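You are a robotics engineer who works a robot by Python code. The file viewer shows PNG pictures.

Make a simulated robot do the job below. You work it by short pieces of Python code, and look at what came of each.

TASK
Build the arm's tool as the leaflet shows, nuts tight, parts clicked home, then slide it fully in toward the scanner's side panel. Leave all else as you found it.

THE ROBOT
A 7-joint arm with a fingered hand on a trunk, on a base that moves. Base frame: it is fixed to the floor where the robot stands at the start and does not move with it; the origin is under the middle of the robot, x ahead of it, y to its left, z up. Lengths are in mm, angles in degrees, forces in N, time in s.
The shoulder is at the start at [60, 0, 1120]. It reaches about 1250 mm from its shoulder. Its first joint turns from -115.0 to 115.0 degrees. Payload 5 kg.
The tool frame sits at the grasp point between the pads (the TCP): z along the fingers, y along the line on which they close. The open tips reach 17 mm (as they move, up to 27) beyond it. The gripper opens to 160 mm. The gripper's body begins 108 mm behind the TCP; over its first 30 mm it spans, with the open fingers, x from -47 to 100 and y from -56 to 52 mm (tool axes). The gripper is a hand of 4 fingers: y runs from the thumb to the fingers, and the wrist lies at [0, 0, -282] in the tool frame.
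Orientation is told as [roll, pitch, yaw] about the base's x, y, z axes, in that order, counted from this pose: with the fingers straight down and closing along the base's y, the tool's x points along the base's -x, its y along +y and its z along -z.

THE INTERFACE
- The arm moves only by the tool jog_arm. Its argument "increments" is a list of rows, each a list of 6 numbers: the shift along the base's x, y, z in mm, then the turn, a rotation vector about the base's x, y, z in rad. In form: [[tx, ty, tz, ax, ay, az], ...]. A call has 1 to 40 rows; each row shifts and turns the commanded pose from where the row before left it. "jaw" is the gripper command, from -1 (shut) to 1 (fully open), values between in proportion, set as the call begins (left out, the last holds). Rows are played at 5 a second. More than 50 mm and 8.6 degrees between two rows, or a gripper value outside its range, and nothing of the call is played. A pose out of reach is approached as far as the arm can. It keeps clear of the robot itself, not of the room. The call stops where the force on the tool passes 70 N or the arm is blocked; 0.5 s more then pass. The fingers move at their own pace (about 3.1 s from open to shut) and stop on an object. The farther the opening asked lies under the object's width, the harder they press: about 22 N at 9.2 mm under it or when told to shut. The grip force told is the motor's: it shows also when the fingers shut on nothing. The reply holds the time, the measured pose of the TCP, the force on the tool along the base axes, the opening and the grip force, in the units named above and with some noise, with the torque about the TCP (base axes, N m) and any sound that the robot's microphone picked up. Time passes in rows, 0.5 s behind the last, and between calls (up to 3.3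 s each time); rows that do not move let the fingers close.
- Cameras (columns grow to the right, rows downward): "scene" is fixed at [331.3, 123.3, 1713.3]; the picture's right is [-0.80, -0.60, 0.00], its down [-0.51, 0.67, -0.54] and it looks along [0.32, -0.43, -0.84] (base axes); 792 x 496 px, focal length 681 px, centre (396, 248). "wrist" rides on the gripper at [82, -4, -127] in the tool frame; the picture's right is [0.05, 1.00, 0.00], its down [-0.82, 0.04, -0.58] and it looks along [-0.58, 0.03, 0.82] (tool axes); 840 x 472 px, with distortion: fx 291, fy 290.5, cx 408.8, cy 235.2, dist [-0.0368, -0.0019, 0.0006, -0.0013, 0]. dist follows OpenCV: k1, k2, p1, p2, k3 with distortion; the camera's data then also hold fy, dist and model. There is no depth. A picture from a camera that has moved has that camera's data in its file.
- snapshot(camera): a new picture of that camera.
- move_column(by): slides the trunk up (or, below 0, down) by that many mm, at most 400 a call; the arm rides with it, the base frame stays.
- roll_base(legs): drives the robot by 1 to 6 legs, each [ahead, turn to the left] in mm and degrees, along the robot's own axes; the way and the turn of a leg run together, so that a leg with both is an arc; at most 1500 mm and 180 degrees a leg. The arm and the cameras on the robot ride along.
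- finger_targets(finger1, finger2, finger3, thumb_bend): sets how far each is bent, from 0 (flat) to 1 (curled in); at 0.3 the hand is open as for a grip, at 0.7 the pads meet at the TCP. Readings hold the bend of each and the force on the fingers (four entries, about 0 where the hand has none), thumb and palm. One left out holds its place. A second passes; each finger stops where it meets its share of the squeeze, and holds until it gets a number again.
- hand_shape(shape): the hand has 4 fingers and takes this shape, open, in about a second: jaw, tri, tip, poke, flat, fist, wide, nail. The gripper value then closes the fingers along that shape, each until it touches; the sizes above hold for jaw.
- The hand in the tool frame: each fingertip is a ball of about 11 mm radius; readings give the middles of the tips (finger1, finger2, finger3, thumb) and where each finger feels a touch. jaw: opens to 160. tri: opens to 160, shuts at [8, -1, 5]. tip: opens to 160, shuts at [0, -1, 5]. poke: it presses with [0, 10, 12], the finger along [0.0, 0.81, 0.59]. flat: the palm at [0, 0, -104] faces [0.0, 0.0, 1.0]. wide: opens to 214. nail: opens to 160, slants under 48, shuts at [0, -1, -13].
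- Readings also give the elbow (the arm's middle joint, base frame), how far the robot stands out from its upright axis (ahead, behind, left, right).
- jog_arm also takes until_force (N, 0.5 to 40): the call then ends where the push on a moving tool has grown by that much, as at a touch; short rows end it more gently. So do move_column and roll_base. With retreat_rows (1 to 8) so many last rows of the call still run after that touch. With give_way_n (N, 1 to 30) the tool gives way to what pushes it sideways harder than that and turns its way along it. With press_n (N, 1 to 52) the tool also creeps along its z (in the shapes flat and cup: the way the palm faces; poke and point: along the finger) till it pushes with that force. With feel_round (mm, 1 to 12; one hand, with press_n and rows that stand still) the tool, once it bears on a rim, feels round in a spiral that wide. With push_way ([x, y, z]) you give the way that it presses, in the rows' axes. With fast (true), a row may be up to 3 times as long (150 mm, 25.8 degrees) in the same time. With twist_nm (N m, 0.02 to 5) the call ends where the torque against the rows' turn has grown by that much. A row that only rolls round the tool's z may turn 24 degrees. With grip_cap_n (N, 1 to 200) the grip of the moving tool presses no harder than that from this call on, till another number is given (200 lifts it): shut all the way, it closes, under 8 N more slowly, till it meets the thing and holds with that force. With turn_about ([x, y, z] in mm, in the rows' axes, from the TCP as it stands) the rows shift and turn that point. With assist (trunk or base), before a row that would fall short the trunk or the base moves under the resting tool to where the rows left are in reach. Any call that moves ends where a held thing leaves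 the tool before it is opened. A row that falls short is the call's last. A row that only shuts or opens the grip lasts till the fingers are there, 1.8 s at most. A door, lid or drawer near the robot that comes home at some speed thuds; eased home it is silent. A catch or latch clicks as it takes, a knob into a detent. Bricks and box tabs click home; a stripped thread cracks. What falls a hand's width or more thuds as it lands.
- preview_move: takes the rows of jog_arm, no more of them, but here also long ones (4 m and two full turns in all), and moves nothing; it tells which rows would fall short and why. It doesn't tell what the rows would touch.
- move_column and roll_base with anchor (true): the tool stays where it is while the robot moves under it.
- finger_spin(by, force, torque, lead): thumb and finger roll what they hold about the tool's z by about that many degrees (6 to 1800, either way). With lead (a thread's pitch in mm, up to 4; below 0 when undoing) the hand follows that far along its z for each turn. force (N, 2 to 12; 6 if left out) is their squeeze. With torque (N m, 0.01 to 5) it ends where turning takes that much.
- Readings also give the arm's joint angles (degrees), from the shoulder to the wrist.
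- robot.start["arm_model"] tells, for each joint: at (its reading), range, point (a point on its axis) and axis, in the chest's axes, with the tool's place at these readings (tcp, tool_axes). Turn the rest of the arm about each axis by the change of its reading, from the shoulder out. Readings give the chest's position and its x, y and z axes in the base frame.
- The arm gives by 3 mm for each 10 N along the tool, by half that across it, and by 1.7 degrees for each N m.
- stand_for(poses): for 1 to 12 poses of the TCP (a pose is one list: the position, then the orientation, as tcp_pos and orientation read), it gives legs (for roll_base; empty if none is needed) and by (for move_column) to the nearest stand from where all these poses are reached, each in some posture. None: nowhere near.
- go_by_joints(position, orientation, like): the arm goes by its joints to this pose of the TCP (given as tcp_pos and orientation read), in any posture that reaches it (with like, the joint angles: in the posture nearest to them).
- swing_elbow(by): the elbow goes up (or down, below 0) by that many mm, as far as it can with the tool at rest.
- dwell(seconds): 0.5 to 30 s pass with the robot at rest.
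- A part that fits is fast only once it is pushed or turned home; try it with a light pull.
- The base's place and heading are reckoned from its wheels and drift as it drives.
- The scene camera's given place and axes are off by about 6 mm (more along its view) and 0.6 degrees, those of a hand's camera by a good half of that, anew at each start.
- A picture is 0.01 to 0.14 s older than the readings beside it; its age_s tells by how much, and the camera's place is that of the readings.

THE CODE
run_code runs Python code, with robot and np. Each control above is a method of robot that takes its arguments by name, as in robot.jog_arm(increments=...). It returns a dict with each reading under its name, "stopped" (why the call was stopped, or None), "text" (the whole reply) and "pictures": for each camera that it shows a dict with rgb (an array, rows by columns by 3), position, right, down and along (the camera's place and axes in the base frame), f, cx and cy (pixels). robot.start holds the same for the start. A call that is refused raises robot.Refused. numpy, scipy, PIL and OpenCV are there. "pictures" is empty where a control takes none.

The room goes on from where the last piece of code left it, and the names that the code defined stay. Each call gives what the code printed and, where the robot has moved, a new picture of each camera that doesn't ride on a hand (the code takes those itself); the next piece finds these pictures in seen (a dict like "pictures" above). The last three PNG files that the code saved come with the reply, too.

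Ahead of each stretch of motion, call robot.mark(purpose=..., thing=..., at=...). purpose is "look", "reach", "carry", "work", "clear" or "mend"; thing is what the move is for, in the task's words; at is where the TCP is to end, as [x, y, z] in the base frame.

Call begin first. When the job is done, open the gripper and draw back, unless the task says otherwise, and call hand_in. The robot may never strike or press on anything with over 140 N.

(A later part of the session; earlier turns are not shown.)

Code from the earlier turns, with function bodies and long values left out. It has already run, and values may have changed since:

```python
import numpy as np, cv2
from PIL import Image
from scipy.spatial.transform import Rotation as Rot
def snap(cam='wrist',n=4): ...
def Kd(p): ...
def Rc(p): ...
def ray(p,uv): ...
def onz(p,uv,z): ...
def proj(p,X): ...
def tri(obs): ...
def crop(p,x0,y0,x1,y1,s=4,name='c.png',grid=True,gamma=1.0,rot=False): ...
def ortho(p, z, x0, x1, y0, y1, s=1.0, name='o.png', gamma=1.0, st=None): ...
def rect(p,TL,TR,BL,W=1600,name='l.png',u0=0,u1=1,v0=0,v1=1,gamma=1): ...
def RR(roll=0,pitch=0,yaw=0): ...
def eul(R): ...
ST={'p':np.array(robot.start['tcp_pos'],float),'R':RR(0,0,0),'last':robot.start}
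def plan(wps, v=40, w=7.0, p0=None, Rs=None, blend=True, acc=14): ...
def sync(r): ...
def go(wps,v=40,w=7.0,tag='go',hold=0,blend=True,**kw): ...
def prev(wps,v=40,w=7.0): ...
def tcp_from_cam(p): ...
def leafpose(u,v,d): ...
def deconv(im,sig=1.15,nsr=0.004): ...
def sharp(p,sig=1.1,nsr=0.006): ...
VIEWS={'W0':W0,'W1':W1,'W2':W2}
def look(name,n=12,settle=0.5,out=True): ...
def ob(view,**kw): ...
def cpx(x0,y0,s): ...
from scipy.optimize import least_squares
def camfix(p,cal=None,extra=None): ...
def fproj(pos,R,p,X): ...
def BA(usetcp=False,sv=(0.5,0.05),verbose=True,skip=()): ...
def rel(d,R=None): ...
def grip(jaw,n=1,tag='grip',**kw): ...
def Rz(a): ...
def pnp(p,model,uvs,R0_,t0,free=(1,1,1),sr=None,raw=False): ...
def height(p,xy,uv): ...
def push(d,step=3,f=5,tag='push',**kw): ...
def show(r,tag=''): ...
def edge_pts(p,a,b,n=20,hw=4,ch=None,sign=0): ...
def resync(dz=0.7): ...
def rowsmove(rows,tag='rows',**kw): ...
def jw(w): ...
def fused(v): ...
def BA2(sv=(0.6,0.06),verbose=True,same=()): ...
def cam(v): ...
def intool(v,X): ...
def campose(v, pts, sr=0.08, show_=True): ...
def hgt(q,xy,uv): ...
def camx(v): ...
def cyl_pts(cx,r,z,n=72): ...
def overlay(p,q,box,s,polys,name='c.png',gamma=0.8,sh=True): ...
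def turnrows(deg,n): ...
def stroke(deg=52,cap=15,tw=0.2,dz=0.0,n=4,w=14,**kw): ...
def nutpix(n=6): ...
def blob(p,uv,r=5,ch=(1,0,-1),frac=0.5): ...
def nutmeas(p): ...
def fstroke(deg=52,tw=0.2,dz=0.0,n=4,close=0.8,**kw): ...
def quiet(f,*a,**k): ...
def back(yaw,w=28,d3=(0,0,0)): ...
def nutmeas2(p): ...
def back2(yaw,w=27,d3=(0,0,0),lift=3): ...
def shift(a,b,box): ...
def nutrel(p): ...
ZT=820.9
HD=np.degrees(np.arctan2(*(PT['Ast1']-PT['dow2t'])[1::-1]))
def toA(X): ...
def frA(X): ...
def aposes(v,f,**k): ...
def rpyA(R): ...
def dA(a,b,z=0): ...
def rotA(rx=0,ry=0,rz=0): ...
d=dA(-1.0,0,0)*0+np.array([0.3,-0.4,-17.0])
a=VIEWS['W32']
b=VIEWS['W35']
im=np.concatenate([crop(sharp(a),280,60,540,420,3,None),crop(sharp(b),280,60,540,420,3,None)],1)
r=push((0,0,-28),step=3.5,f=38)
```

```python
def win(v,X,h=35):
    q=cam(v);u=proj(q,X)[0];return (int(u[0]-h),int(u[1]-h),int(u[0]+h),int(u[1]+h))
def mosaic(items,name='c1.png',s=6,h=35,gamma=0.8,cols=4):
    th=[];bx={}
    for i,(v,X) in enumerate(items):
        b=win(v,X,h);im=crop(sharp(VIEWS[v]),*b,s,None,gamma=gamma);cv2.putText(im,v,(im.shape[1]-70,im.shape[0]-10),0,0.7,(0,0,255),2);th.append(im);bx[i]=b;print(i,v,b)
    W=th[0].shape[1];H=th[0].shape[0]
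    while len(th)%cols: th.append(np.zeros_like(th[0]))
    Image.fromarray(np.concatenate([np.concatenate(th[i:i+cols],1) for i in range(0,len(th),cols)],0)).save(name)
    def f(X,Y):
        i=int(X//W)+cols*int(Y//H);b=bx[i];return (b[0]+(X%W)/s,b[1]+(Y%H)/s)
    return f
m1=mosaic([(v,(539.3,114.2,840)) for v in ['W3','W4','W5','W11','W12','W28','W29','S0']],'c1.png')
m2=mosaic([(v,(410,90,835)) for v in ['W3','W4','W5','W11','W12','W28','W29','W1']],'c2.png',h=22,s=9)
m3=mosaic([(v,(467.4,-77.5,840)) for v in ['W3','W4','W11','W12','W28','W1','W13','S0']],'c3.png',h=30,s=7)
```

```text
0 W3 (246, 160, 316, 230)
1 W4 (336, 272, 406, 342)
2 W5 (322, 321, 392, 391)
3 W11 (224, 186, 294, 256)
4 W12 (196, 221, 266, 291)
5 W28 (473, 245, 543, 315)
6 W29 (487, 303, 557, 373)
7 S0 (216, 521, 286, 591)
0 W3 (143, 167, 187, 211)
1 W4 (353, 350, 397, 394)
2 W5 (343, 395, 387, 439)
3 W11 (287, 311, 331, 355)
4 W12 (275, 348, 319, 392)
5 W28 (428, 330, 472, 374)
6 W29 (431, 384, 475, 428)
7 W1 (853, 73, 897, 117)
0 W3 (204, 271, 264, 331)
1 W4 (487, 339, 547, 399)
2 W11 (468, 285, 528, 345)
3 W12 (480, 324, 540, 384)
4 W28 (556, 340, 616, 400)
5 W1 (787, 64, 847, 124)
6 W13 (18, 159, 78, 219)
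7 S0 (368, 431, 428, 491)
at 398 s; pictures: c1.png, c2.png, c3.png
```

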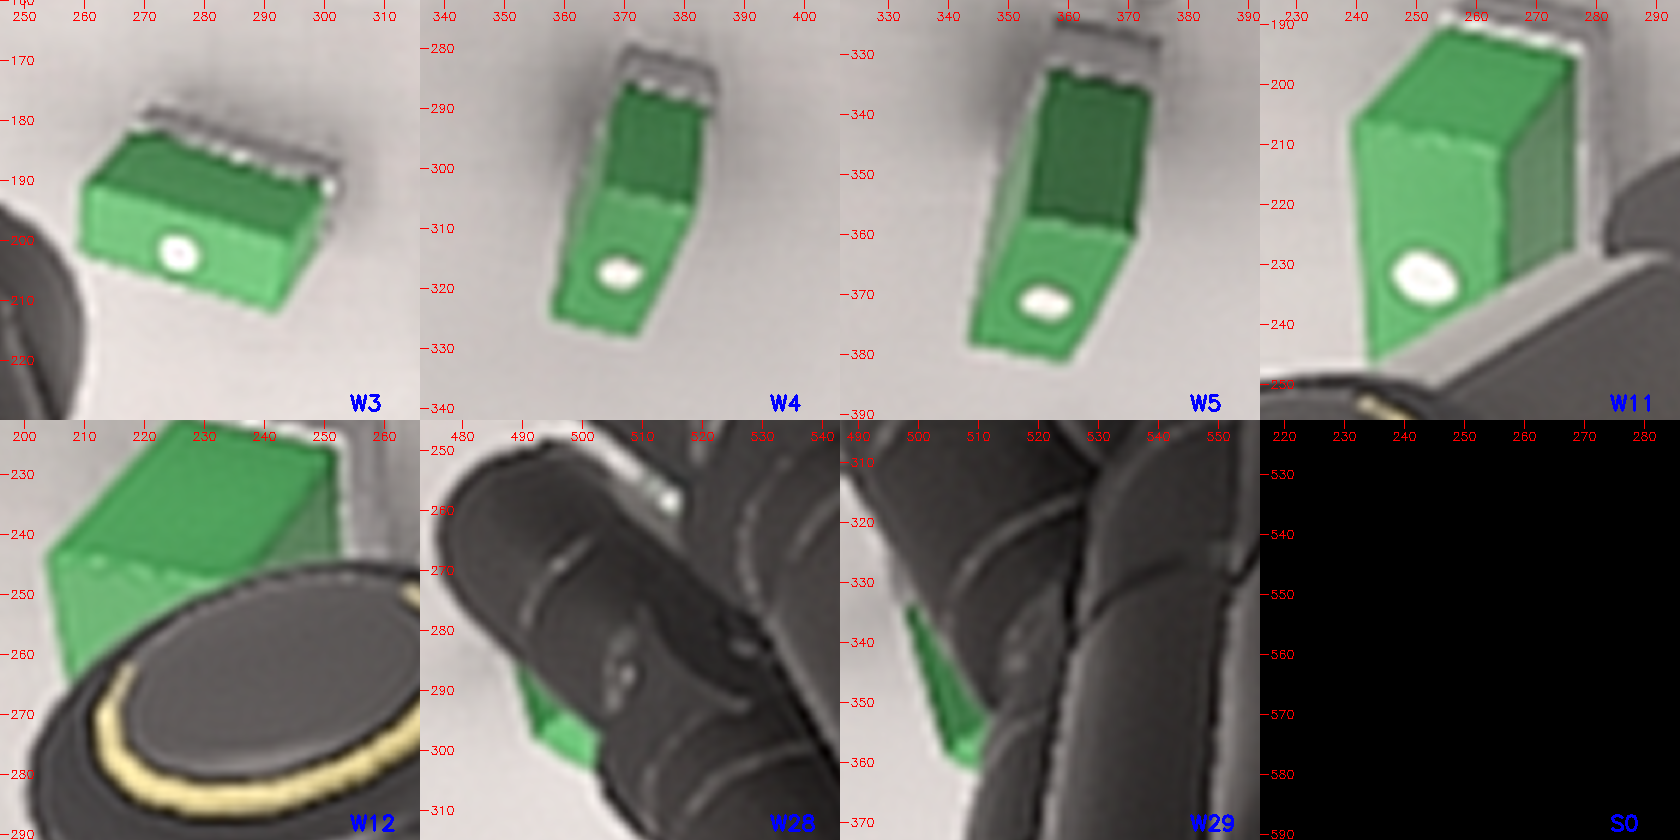

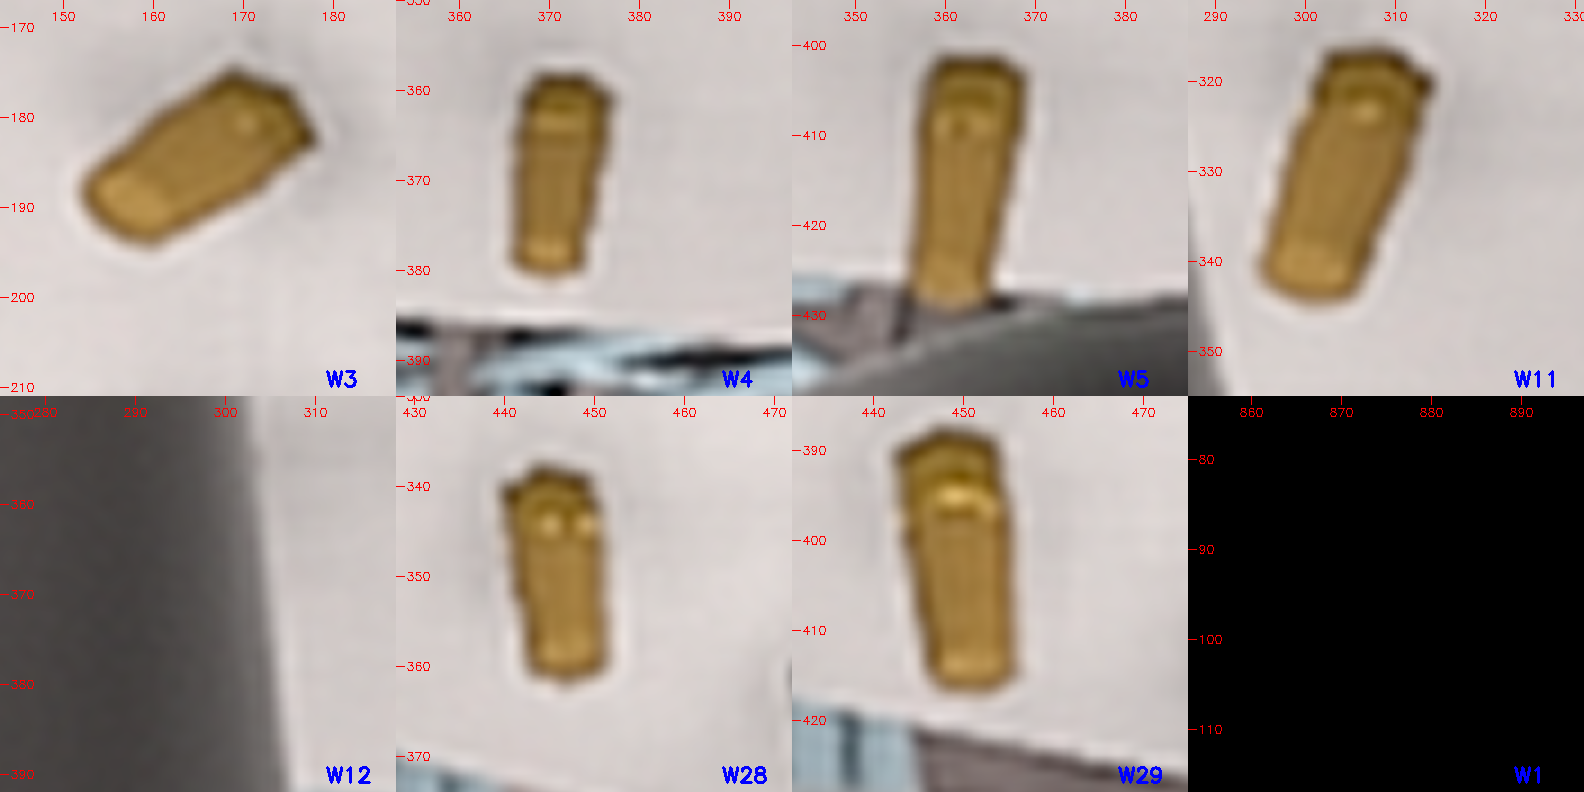

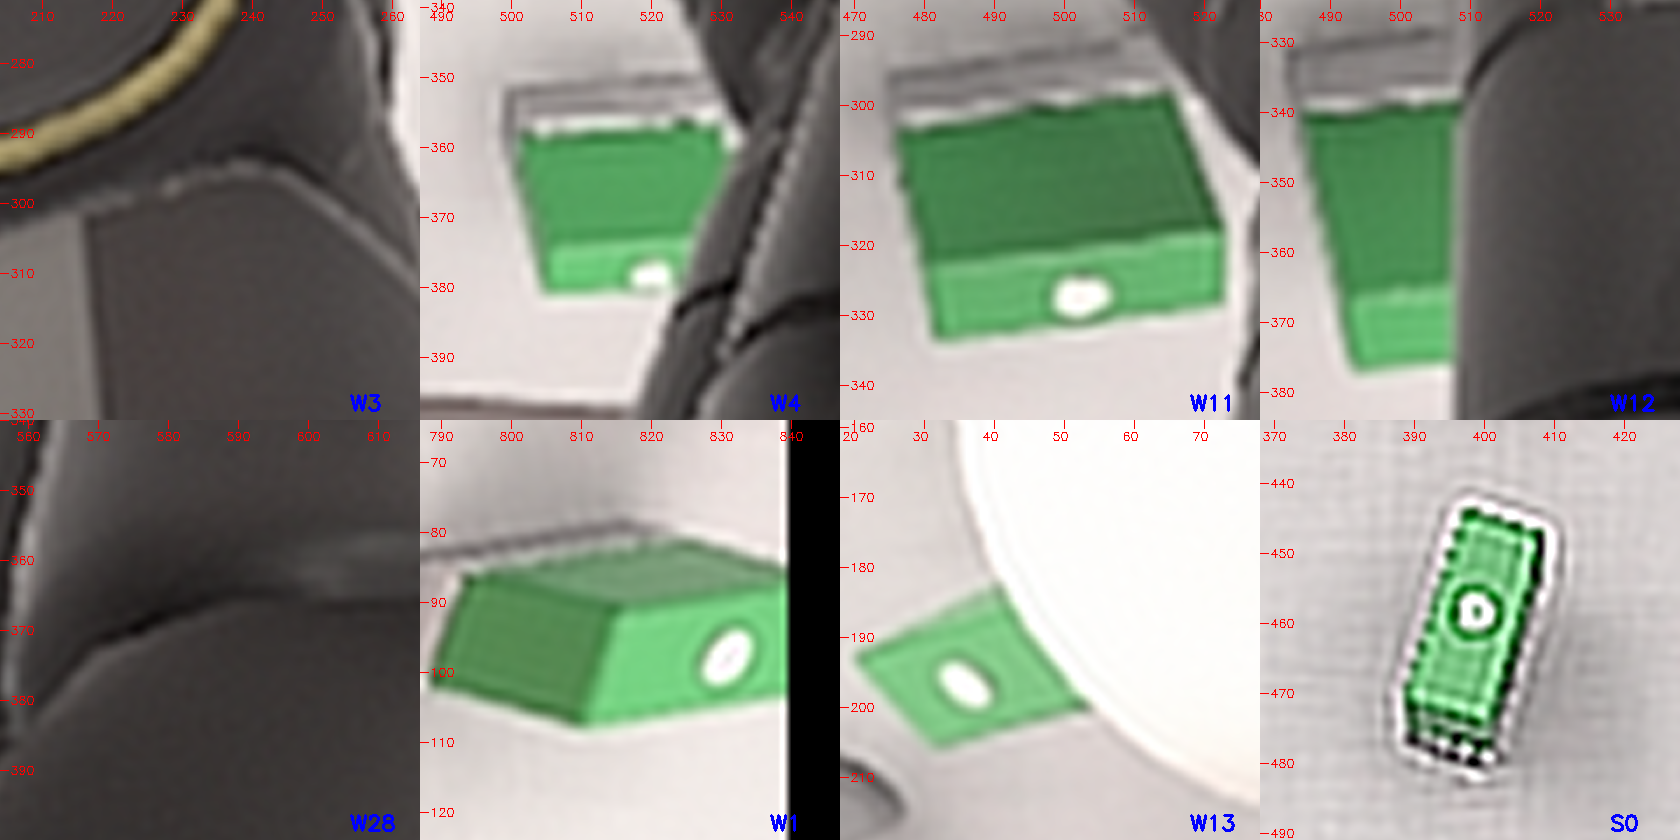

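```python
C={v:cam(v) for v in ['W3','W4','W5','W11','W12','W28','W29','W1','W13','S0']}
# valve B top corners
print('B dot',tri([(C['W3'],m1(179,254)),(C['W4'],m1(620,273)),(C['W5'],m1(1046,302)),(C['W11'],m1(1425,277))]))
print('c1',tri([(C['W3'],m1(291,238)),(C['W4'],m1(606,187)),(C['W5'],m1(1027,216)),(C['W11'],m1(1351,119))]))
for v,pts in [('W3',[(83,186),(291,238),(275,314),(79,250)]),('W4',[(606,187),(695,206),(638,337),(551,319)]),('W5',[(1027,216),(1136,235),(1069,364),(968,344)])]:
    P=np.array([onz(C[v],m1(*p),852.3) for p in pts]);print(v,np.round(P[:,:2],1).tolist(),np.round(np.linalg.norm(P-np.roll(P,1,0),axis=1),1),P.mean(0))
for v,pts in [('W11',[(931,266),(1222,231),(1226,304),(935,343)])]:
    P=np.array([onz(C[v],m3(*p),852.3) for p in pts]);print(v,np.round(P[:,:2],1).tolist(),np.round(np.linalg.norm(P-np.roll(P,1,0),axis=1),1),P.mean(0))
print('B base',onz(C['W5'],m1(1056,18),ZT),onz(C['W5'],m1(1162,38),ZT))
print('sil top',tri([(C['W3'],m2(128,207)),(C['W4'],m2(549,256)),(C['W11'],m2(1310,270)),(C['W28'],m2(567,660)),(C['W29'],m2(970,667))]))
print('sil base',[onz(C[v],m2(*p),ZT) for v,p in [('W3',(262,118)),('W4',(566,95)),('W11',(1377,80)),('W28',(550,490)),('W29',(946,452))]])
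print('top w',np.linalg.norm(onz(C['W11'],m2(1260,266),850)-onz(C['W11'],m2(1362,278),850)),'mid w',np.linalg.norm(onz(C['W11'],m2(1301,130),831)-onz(C['W11'],m2(1422,150),831)))
print('top w',np.linalg.norm(onz(C['W29'],m2(925,667),850)-onz(C['W29'],m2(1016,667),850)),'mid w',np.linalg.norm(onz(C['W29'],m2(902,520),831)-onz(C['W29'],m2(1012,510),831)))
m2b=mosaic([(v,(440,240,835)) for v in ['W3','W4','W5','W11','W12','W28','W29','W0']],'c2.png',h=40,s=5)
```

```text
B dot (array([539.03, 113.81, 853.  ]), [1.1, 1.25, 0.69, 0.36])
c1 (array([557.02, 119.07, 851.13]), [0.37, 0.88, 1.27, 0.37])
W3 [[522.0, 122.3], [557.1, 120.0], [554.3, 103.6], [520.5, 109.2]] [13.2 35.1 16.7 34.2] [538.5  113.78 852.3 ]
W4 [[559.3, 119.8], [558.2, 105.8], [523.8, 109.5], [525.1, 124.1]] [34.5 14.  34.6 14.7] [541.58 114.79 852.3 ]
W5 [[558.1, 117.9], [557.2, 103.7], [522.1, 108.0], [524.0, 122.4]] [34.4 14.3 35.3 14.5] [540.36 112.98 852.3 ]
W11 [[469.9, -58.6], [480.6, -90.9], [467.5, -96.5], [455.3, -63.4]] [15.3 34.  14.3 35.2] [468.32 -77.34 852.3 ]
B base [557.06 118.72 820.9 ] [556.14 103.29 820.9 ]
sil top (array([410.07,  95.41, 844.65]), [1.55, 1.24, 0.33, 0.58, 0.97])
sil base [array([408.8 ,  94.36, 820.9 ]), array([412.81,  96.7 , 820.9 ]), array([411.19,  95.21, 820.9 ]), array([410.73,  96.42, 820.9 ]), array([412.53,  96.52, 820.9 ])]
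top w 10.084810496081673 mid w 12.782658210408433
top w 9.858093162172834 mid w 12.6872191562189
0 W3 (122, 0, 202, 79)
1 W4 (212, 301, 292, 381)
2 W5 (183, 346, 263, 426)
3 W11 (97, 255, 177, 335)
4 W12 (62, 290, 142, 370)
5 W28 (301, 253, 381, 333)
6 W29 (285, 311, 365, 391)
7 W0 (810, 206, 890, 286)
Traceback (most recent call last):
  File "code93", line 14, in <module>
    m2b=mosaic([(v,(440,240,835)) for v in ['W3','W4','W5','W11','W12','W28','W29','W0']],'c2.png',h=40,s=5)
  File "code92", line 9, in mosaic
    Image.fromarray(np.concatenate([np.concatenate(th[i:i+cols],1) for i in range(0,len(th),cols)],0)).save(name)
                                    ~~~~~~~~~~~~~~^^^^^^^^^^^^^^^^
ValueError: all the input array dimensions except for the concatenation axis must match exactly, but along dimension 0, the array at index 0 has size 395 and the array at index 1 has size 400
at 398 s; pictures: none, as the robot has not moved
```

```python
def win(v,X,h=35):
    q=cam(v);u=np.round(proj(q,X)[0]).astype(int);return (u[0]-h,u[1]-h,u[0]+h,u[1]+h)
X=onz(C['W11'],(85,264),ZT);print(X)
m2b=mosaic([(v,X+[0,0,12]) for v in ['W3','W4','W5','W11','W12','W28','W29','W0']],'c2.png',h=30,s=7)
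crop(sharp(VIEWS['W28']),0,0,840,472,2,'c1.png')
crop(sharp(VIEWS['W3']),0,0,840,472,2,'c3.png')
```

```text
[456.53 291.83 820.9 ]
0 W3 (np.int64(143), np.int64(-62), np.int64(203), np.int64(-2))
1 W4 (np.int64(175), np.int64(294), np.int64(235), np.int64(354))
2 W5 (np.int64(138), np.int64(339), np.int64(198), np.int64(399))
3 W11 (np.int64(43), np.int64(243), np.int64(103), np.int64(303))
4 W12 (np.int64(0), np.int64(276), np.int64(60), np.int64(336))
5 W28 (np.int64(265), np.int64(232), np.int64(325), np.int64(292))
6 W29 (np.int64(240), np.int64(289), np.int64(300), np.int64(349))
7 W0 (np.int64(830), np.int64(223), np.int64(890), np.int64(283))
at 398 s; pictures: c2.png, c1.png, c3.png
```

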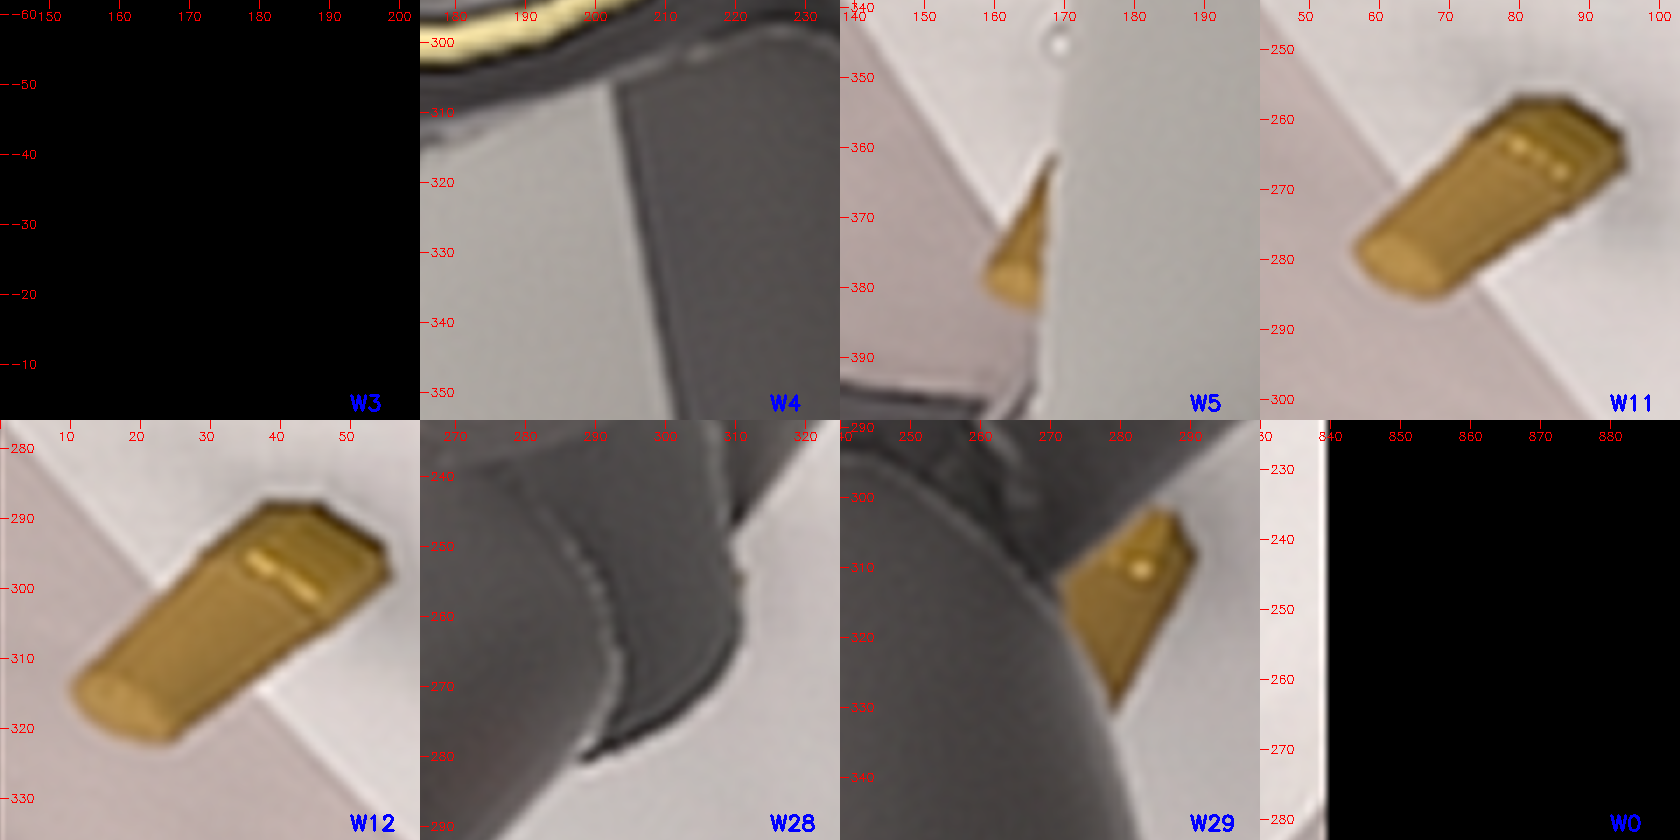

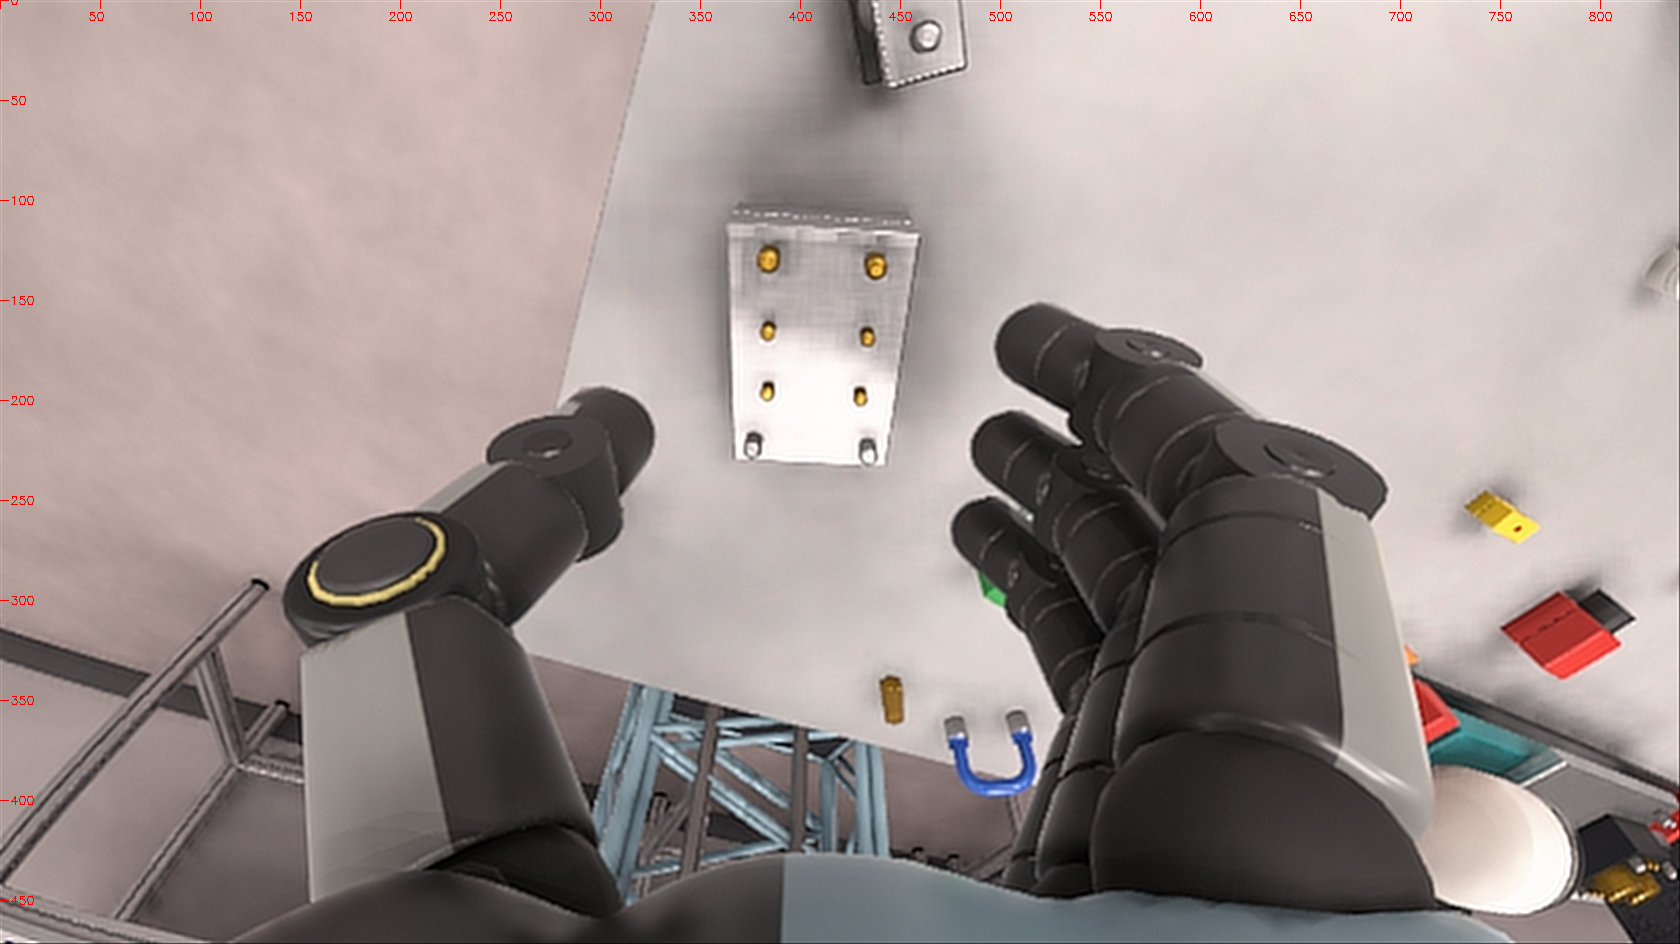

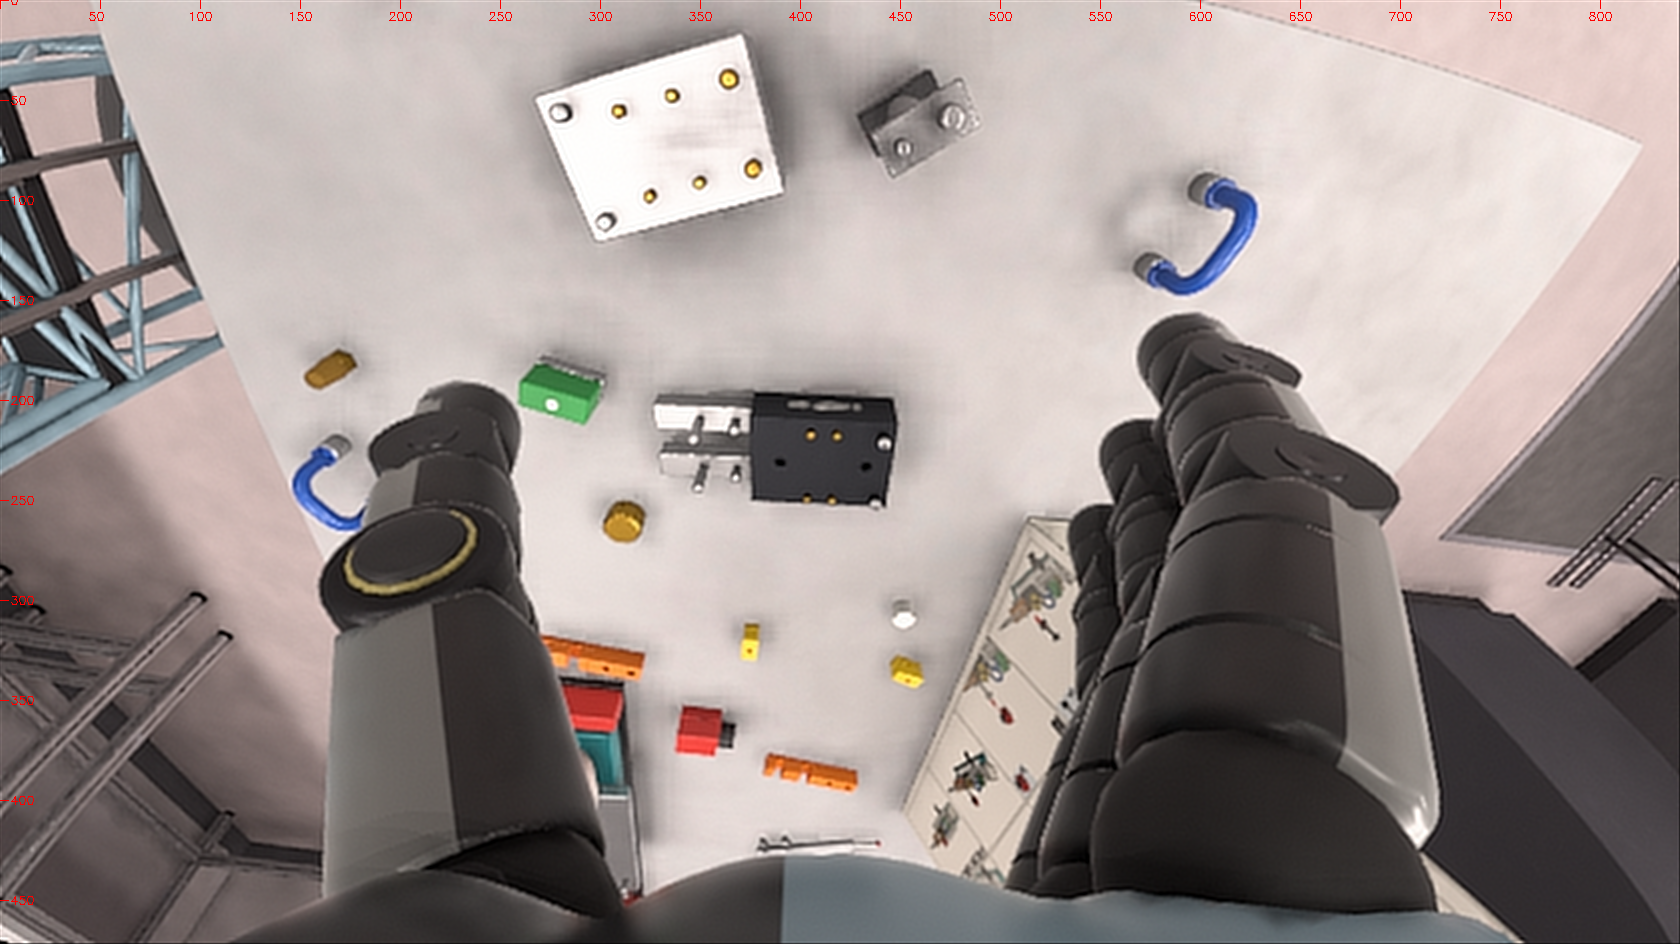

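```python
robot.mark(purpose='clear',thing='manifold',at=[522,-345,992])
r=go([rel((0,8,71))],v=35)
r=robot.hand_shape(shape='tip'); show(r,'shape')
def resync(n=8):
    rs=[robot.snapshot(camera='wrist') for i in range(n)]
    P=np.array([r['tcp_pos'] for r in rs if 'tcp_pos' in r]);print(len(P),P.std(0) if len(P) else None)
    tt=[tcp_from_cam(r['pictures']['wrist']) for r in rs];T=np.array([t for t,R in tt]);print(T.mean(0),T.std(0),eul(Rot.from_matrix(np.array([R for t,R in tt])).mean().as_matrix()))
    return rs
rs=resync(); print(rs[0].keys()); print(ST['p'],eul(ST['R']))
```

```text
go t 399.7 pos [524.1, -343.1, 987.9] ori [1.4, -0.3, -85.5] F [-0.4, 0.0, 0.3] T [0.0, -0.01, 0.02] w 24.7 g 0.1
   err [ 2.44  0.99 -4.5 ] q [30.7, 16.5, -12.4, 122.5, 6.6, 40.4, -52.0]
shape t 400.6 pos [524.2, -343.1, 987.6] ori [1.4, -0.3, -85.5] F [0.4, -0.4, 0.7] T [0.01, -0.01, 0.03] w 160.1 g 0.0
0 None
[ 523.95 -346.6   988.02] [0. 0. 0.] [  1.4   -0.22 -85.52]
dict_keys(['stopped', 'text', 'taken', 'pictures'])
[ 521.66 -344.09  992.4 ] [  0.    0.  -85.4]
at 401 s; pictures: scene
```

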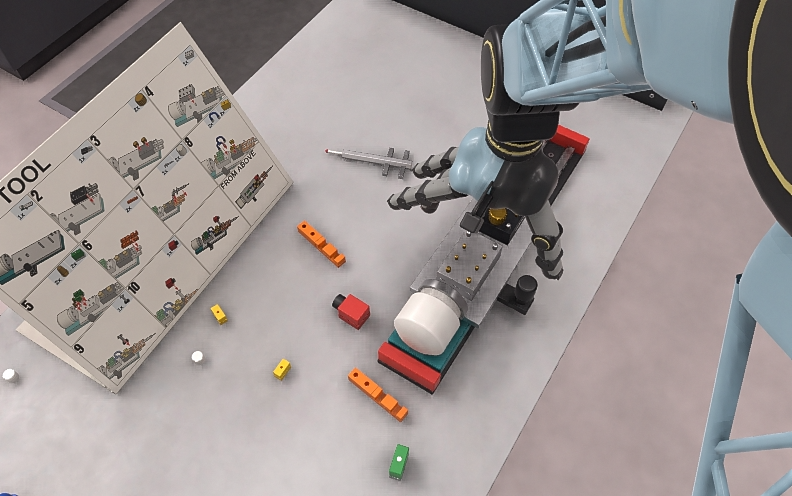

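```python
ST['p']=np.array([524.1,-344.2,988.2]);ST['R']=RR(1.4,-0.25,-85.45)
robot.mark(purpose='reach',thing='green valve',at=[468.3,-77.3,851])
r=go([((492,-165,988),RR(0,0,-76)),((468.3,-77.3,925),RR(0,0,-70.7)),((468.3,-77.3,893),None)],v=40,jaw=jw(34),hold=1)
p=look('W38')
crop(sharp(p),340,110,480,260,8,'c1.png')
```

```text
go t 403.1 pos [471.3, -80.7, 913.5] ori [-0.4, -0.1, -71.0] F [0.3, 0.9, -0.2] T [0.0, 0.01, 0.02] w 38.2 g 0.1
   >> out of reach, approached as far as the arm can: row 10 (row 10: joint 4 at its end (1 is at the shoulder); short by 7.0 mm and 0.0 degrees)
   err [ 3.  -3.4 20.5] q [11.0, 10.2, -2.1, 146.7, 0.2, 23.3, -32.3]
W38 tcp [471.3, -80.8, 913.9] [-0.3, 0.0, -71.0] camtcp [471.14 -81.32 916.1 ] [ -0.33   0.02 -70.95] w 34.7 F [0.8, -0.4, -0.4]
at 404 s; pictures: scene, w.png, c1.png
```

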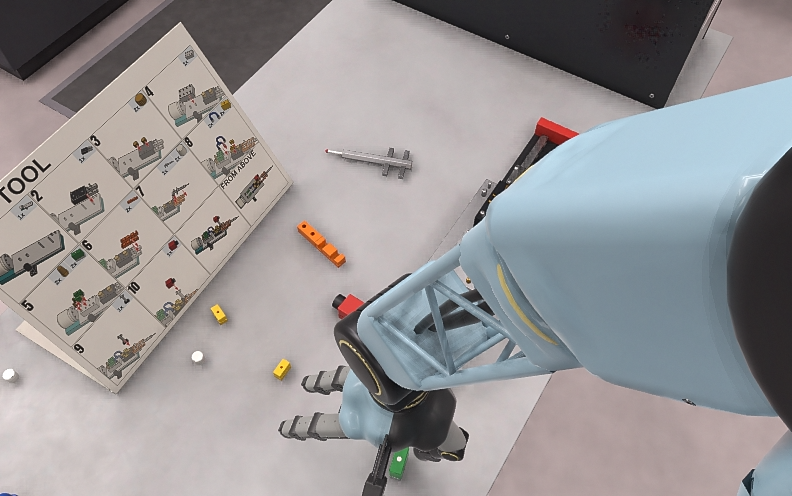

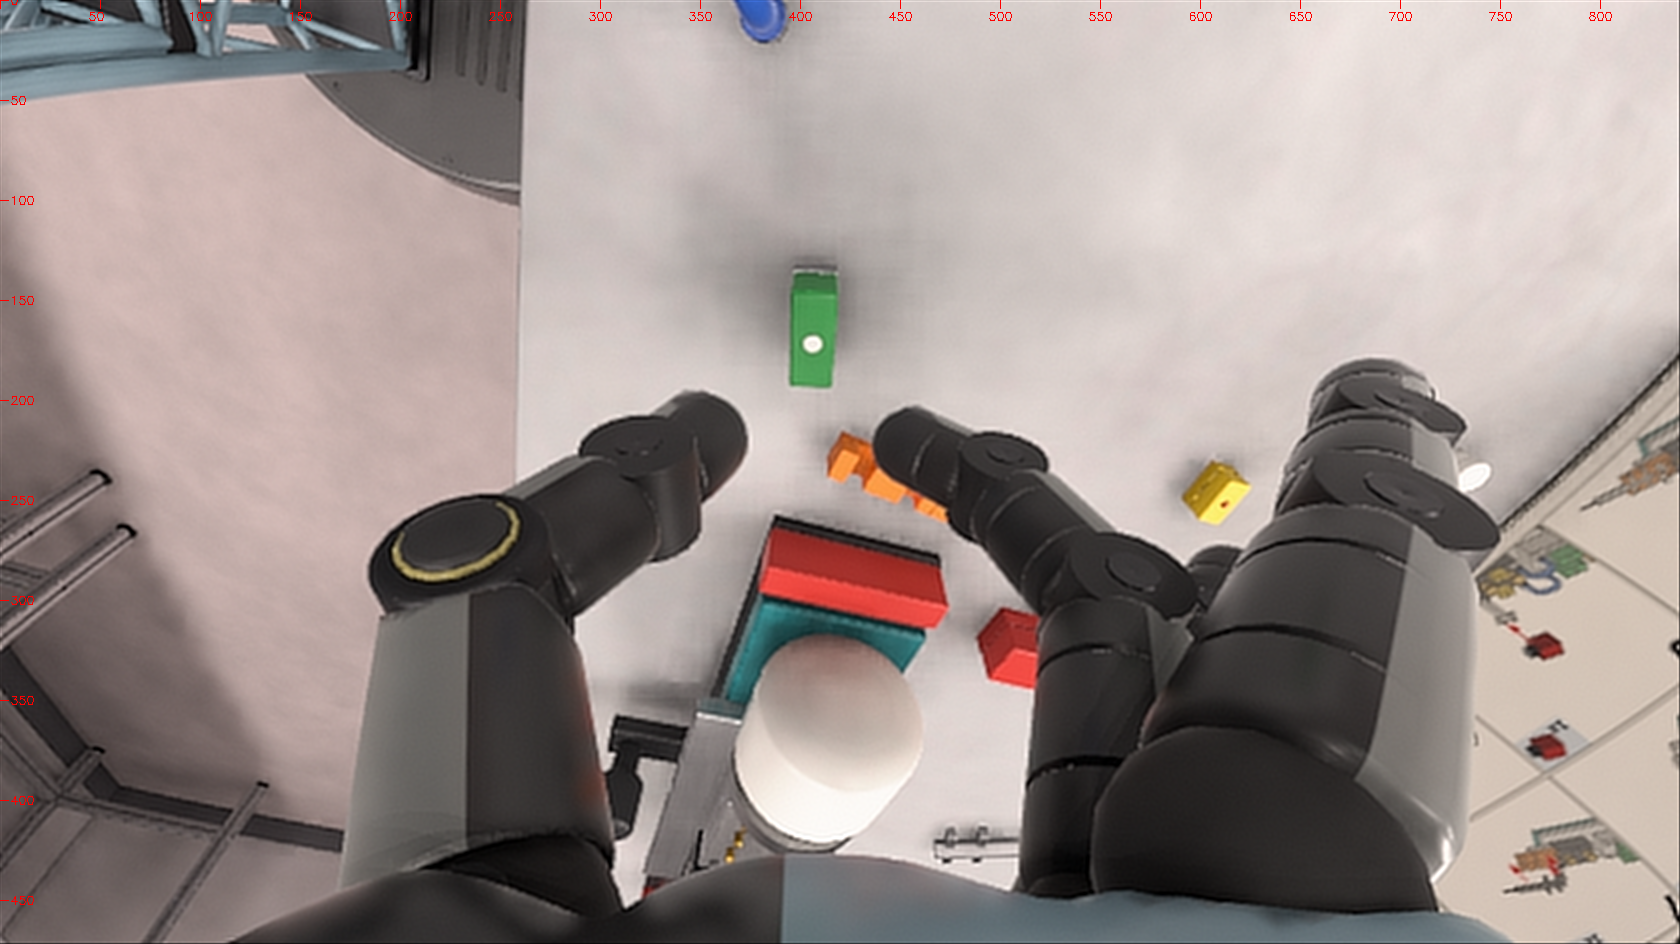

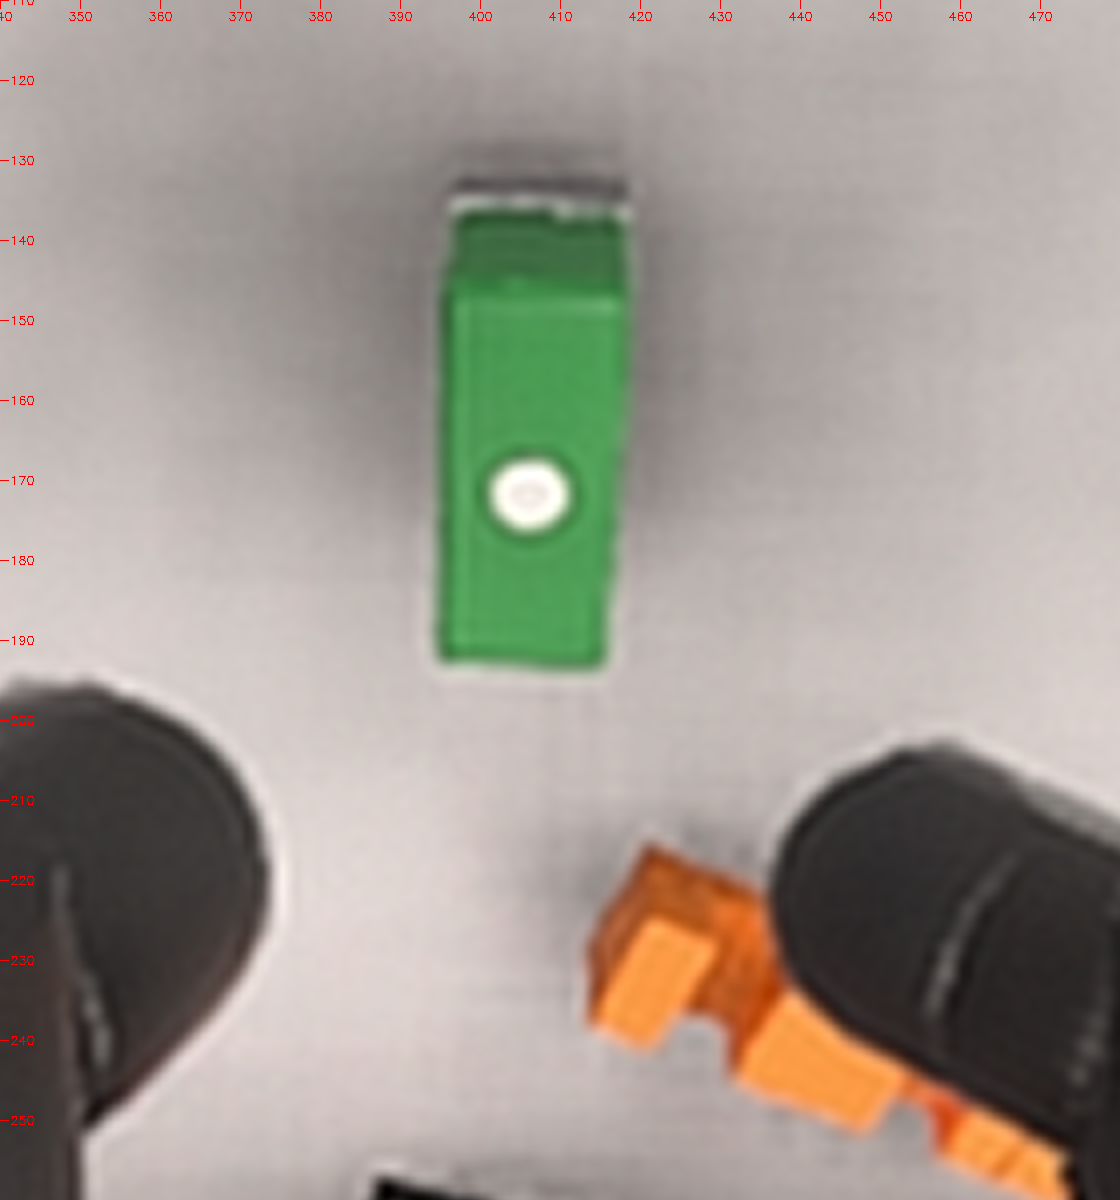

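```python
print(ST['last']['text'])
near=[[468,-77,850,0,0,-70.7],[411,96,842,0,0,-85],[410,18,870,0,0,-50],[456,291,842,0,0,-85],[547,-350,930,0,0,-175],[547,-350,930,0,0,-85]]
far=[[960,150,840,0,0,-85],[825,263,870,0,0,-100],[790,-460,840,0,0,20],[793,-279,840,0,0,-190],[562,-540,910,0,0,-85],[470,-530,900,0,0,-85]]
for nm,ps in [('near',near),('far',far),('all',near+far)]:
    r=robot.stand_for(poses=ps); print(nm,r['text'])
am=robot.start['arm_model'];print(am)
```

```text
clock: 403.6
tcp_pos: [471.3, -80.8, 913.9]
orientation: [-0.3, 0.0, -71.0]
force: [0.8, -0.4, -0.4]
mean force: [-0.06, 0.14, 0.02]
torque: [0.0, -0.02, -0.03]
gripper_width: 34.7
grip_force: 0.1
shape: tip
bend: [0.02, 0.62, 0.04, 0.61]
finger forces: [0.1, 0.0, 0.0, 0.0, 0.1, 0.1]
fingertips: [[30.0, 124.3, -13.8], [-0.5, 25.3, 6.0], [-30.4, 120.2, -10.8], [0.0, -30.2, 3.8]]
joint angles: [11.2, 10.2, -2.0, 146.7, 0.3, 23.4, -32.5]
elbow: [256.8, -24.8, 1607.2]
trunk travel left (down, up): [-475.0, 515.0]
robot x, y, heading: [67.5, -2.2, -0.2]
stands out: [542.0, 310.0, 350.0, 350.0]
chest position: [70.8, -0.4, 1118.5]
chest axes: [[1.0, -0.0006, 0.0], [0.0006, 1.0, 0.0], [0.0, 0.0, 1.0]]
near legs: [[0.0, 45.0], [-106.1, 0.0], [0.0, -45.0]]
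by: 0.0
far legs: [[0.0, -45.0], [106.1, 0.0], [0.0, 45.0]]
by: 0.0
all legs: [[0.0, -45.0], [106.1, 0.0], [0.0, 45.0]]
by: -300.0
{'at': [86.46, 21.0, 22.46, 104.7, -9.41, 56.09, -150.08], 'range': [[-112.0, 112.0], [-18.0, 155.0], [-147.0, 147.0], [2.0, 147.0], [-164.0, 164.0], [-115.0, 115.0], [-172.0, 172.0]], 'point': [[60.0, 0.2, -99.9], [60.0, 0.2, 0.1], [63.3, -53.4, 139.9], [89.8, -214.5, 451.8], [156.6, -344.7, 405.0], [286.6, -570.1, 230.4], [286.7, -570.1, 160.4]], 'axis': [[0.0, -0.0002, -1.0], [0.9981, 0.0618, 0.0], [0.0221, -0.3576, 0.9336], [0.9004, 0.4131, 0.1369], [0.4147, -0.7194, -0.5573], [0.8667, 0.4988, 0.0012], [0.0014, -0.0001, -1.0]], 'slides': [False, False, False, False, False, False, False], 'tcp': [287.0, -570.2, -51.3], 'tool_axes': [[-1.0, 0.0, -0.0014], [0.0, 1.0, -0.0001], [0.0014, -0.0001, -1.0]]}
at 404 s; pictures: scene
```

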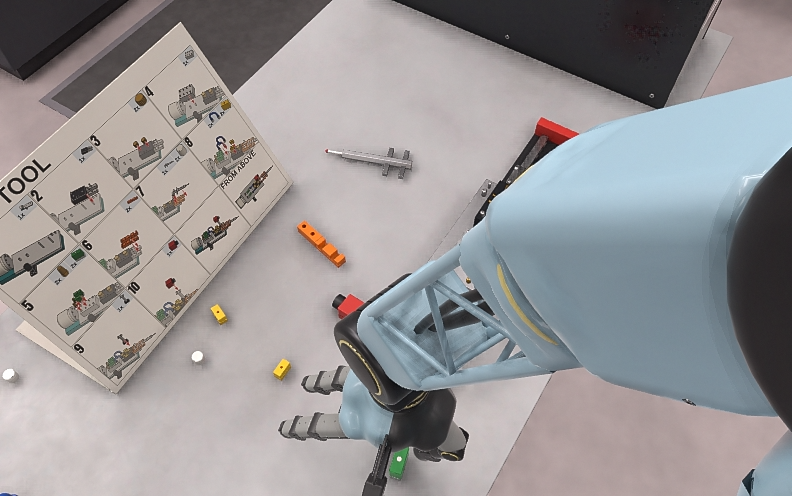

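```python
AT=np.array(am['at']);RNG=np.array(am['range']);PTS=np.array(am['point']);AX=np.array(am['axis']);AX=AX/np.linalg.norm(AX,axis=1)[:,None]
T0=np.array(am['tcp']);TA0=np.array(am['tool_axes']).T
def fk(q,allp=False):
    R=np.eye(3);t=np.zeros(3);ps=[]
    for i in range(7):
        ps.append(R@PTS[i]+t)
        Ri=Rot.from_rotvec(AX[i]*np.radians(q[i]-AT[i])).as_matrix()
        t=t+R@(PTS[i]-Ri@PTS[i]);R=R@Ri
    return (R@T0+t,R@TA0,np.array(ps)) if allp else (R@T0+t,R@TA0)
q=np.array(ST['last']['joint angles']);t,R,ps=fk(q,True);print(t+[70,0,1119],eul(R),ps+[70,0,1119])
def ik(pos,R,chest,q0=None):
    pos=np.array(pos,float)-np.array(chest,float)
    if q0 is None:
        az=-np.degrees(np.arctan2(pos[1],pos[0]-60));yw=eul(R)[2]
        q0=np.array([az,30,0,110,0,40,0.])
    def f(q):
        t,Rq=fk(q);return np.r_[t-pos,Rot.from_matrix(Rq@R.T).as_rotvec()*500,0.01*q[2]]
    best=None
    for q7 in (-120,0,120):
        q0[6]=q7;s=least_squares(f,np.clip(q0,RNG[:,0]+1,RNG[:,1]-1),bounds=(RNG[:,0],RNG[:,1]),max_nfev=60)
        e=np.linalg.norm(s.fun[:6])
        if best is None or e<best[0]: best=(e,s.x)
        if e<0.5:break
    return best
for bx,by in [(70,0),(70,-250),(70,250),(0,0),(-20,0),(0,-150),(30,-200)]:
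    print(bx,by,[ (int(round(e)),int(q[3]),int(q[5]),int(q[1])) for e,q in [ik(p[:3],RR(*p[3:]),(bx,0,1120+by)) for p in near+far]])
```

```text
[470.52 -80.24 914.11] [ -0.39  -0.05 -70.95] [[ 130.      0.2  1019.1 ]
 [ 130.02    0.21 1119.1 ]
 [ 156.09   -4.94 1266.48]
 [ 258.19  -26.62 1602.7 ]
 [ 353.01  -49.62 1484.02]
 [ 472.31  -79.38 1195.8 ]
 [ 471.88  -79.58 1125.8 ]]
70 0 [(9, 146, 29, 32), (53, 146, 46, 48), (65, 146, 54, 51), (0, 136, 18, 26), (0, 120, 35, 23), (0, 120, 35, 23), (0, 68, 54, 57), (0, 89, 45, 45), (0, 77, 50, 53), (0, 93, -44, 48), (0, 98, 44, 37), (0, 108, 38, 33)]
70 -250 [(0, 136, 53, -10), (0, 142, 53, -16), (16, 140, 58, -17), (0, 127, 52, 0), (0, 106, 65, 7), (0, 106, 65, 7), (0, 58, 76, 45), (0, 79, 69, 31), (0, 68, 71, 39), (0, 85, -69, 38), (0, 85, 70, 24), (0, 96, 65, 17)]
70 250 [(0, 138, -18, 60), (0, 143, -28, 64), (2, 146, -35, 64), (0, 127, -7, 59), (0, 118, 12, 50), (0, 118, 11, 50), (0, 58, 43, 78), (0, 83, 31, 67), (0, 68, 37, 74), (0, 86, -30, 70), (0, 94, 25, 59), (0, 104, 18, 57)]
0 0 [(0, 139, 16, 23), (0, 146, 11, 22), (5, 146, 27, 27), (0, 129, 21, 29), (0, 112, 39, 28), (0, 112, 39, 28), (0, 47, 65, 66), (0, 76, 55, 53), (0, 63, 57, 59), (0, 81, -51, 54), (0, 89, 48, 41), (0, 101, 41, 36)]
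-20 0 [(0, 136, 18, 24), (0, 143, 13, 23), (0, 145, 16, 18), (0, 126, 23, 30), (0, 109, 42, 31), (0, 109, 40, 29), (0, 39, 69, 70), (0, 71, 54, 53), (0, 58, 59, 61), (0, 77, -54, 57), (0, 87, 49, 43), (0, 99, 42, 37)]
0 -150 [(0, 135, 38, 5), (0, 142, 36, 1), (0, 142, 41, -3), (0, 125, 40, 13), (0, 106, 56, 17), (0, 106, 56, 17), (0, 42, 77, 59), (0, 71, 65, 43), (0, 59, 68, 51), (0, 78, -65, 47), (0, 84, 62, 33), (0, 96, 56, 26)]
30 -200 [(0, 136, 46, -2), (0, 142, 44, -7), (0, 142, 49, -11), (0, 126, 46, 7), (0, 106, 60, 12), (0, 106, 60, 12), (0, 50, 77, 53), (0, 75, 67, 37), (0, 63, 70, 46), (0, 81, -64, 38), (0, 84, 66, 28), (0, 96, 61, 22)]
at 404 s; pictures: none, as the robot has not moved
```

```python
robot.mark(purpose='reach',thing='green valve',at=[468.3,-77.3,851])
r=robot.roll_base(legs=[[-100,0]],anchor=True); show(r,'roll'); print(r['robot x, y, heading'],r['chest position'],r['joint angles'])
p=look('W39',settle=0,out=False)
crop(sharp(p),340,110,480,260,8,'c1.png')
print(fk(np.array(r['joint angles']))[0]+np.array(r['chest position']))
```

```text
roll t 406.2 pos [469.9, -83.3, 915.7] ori [-0.3, 0.0, -71.2] F [-0.3, -0.9, 0.3] T [-0.01, -0.02, 0.03] w 33.8 g 0.0
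[-29.8, -3.9, -0.2] [-31.0, -0.4, 1119.8] [9.1, 17.7, -1.3, 134.0, 0.4, 28.6, -29.6]
W39 tcp [469.9, -83.3, 915.7] [-0.3, 0.0, -71.2] camtcp [470.22 -83.5  915.35] [ -0.12   0.06 -71.19] w 33.8 F [-0.3, -0.9, 0.3]
[469.49 -81.1  915.32]
at 406 s; pictures: scene, c1.png
```

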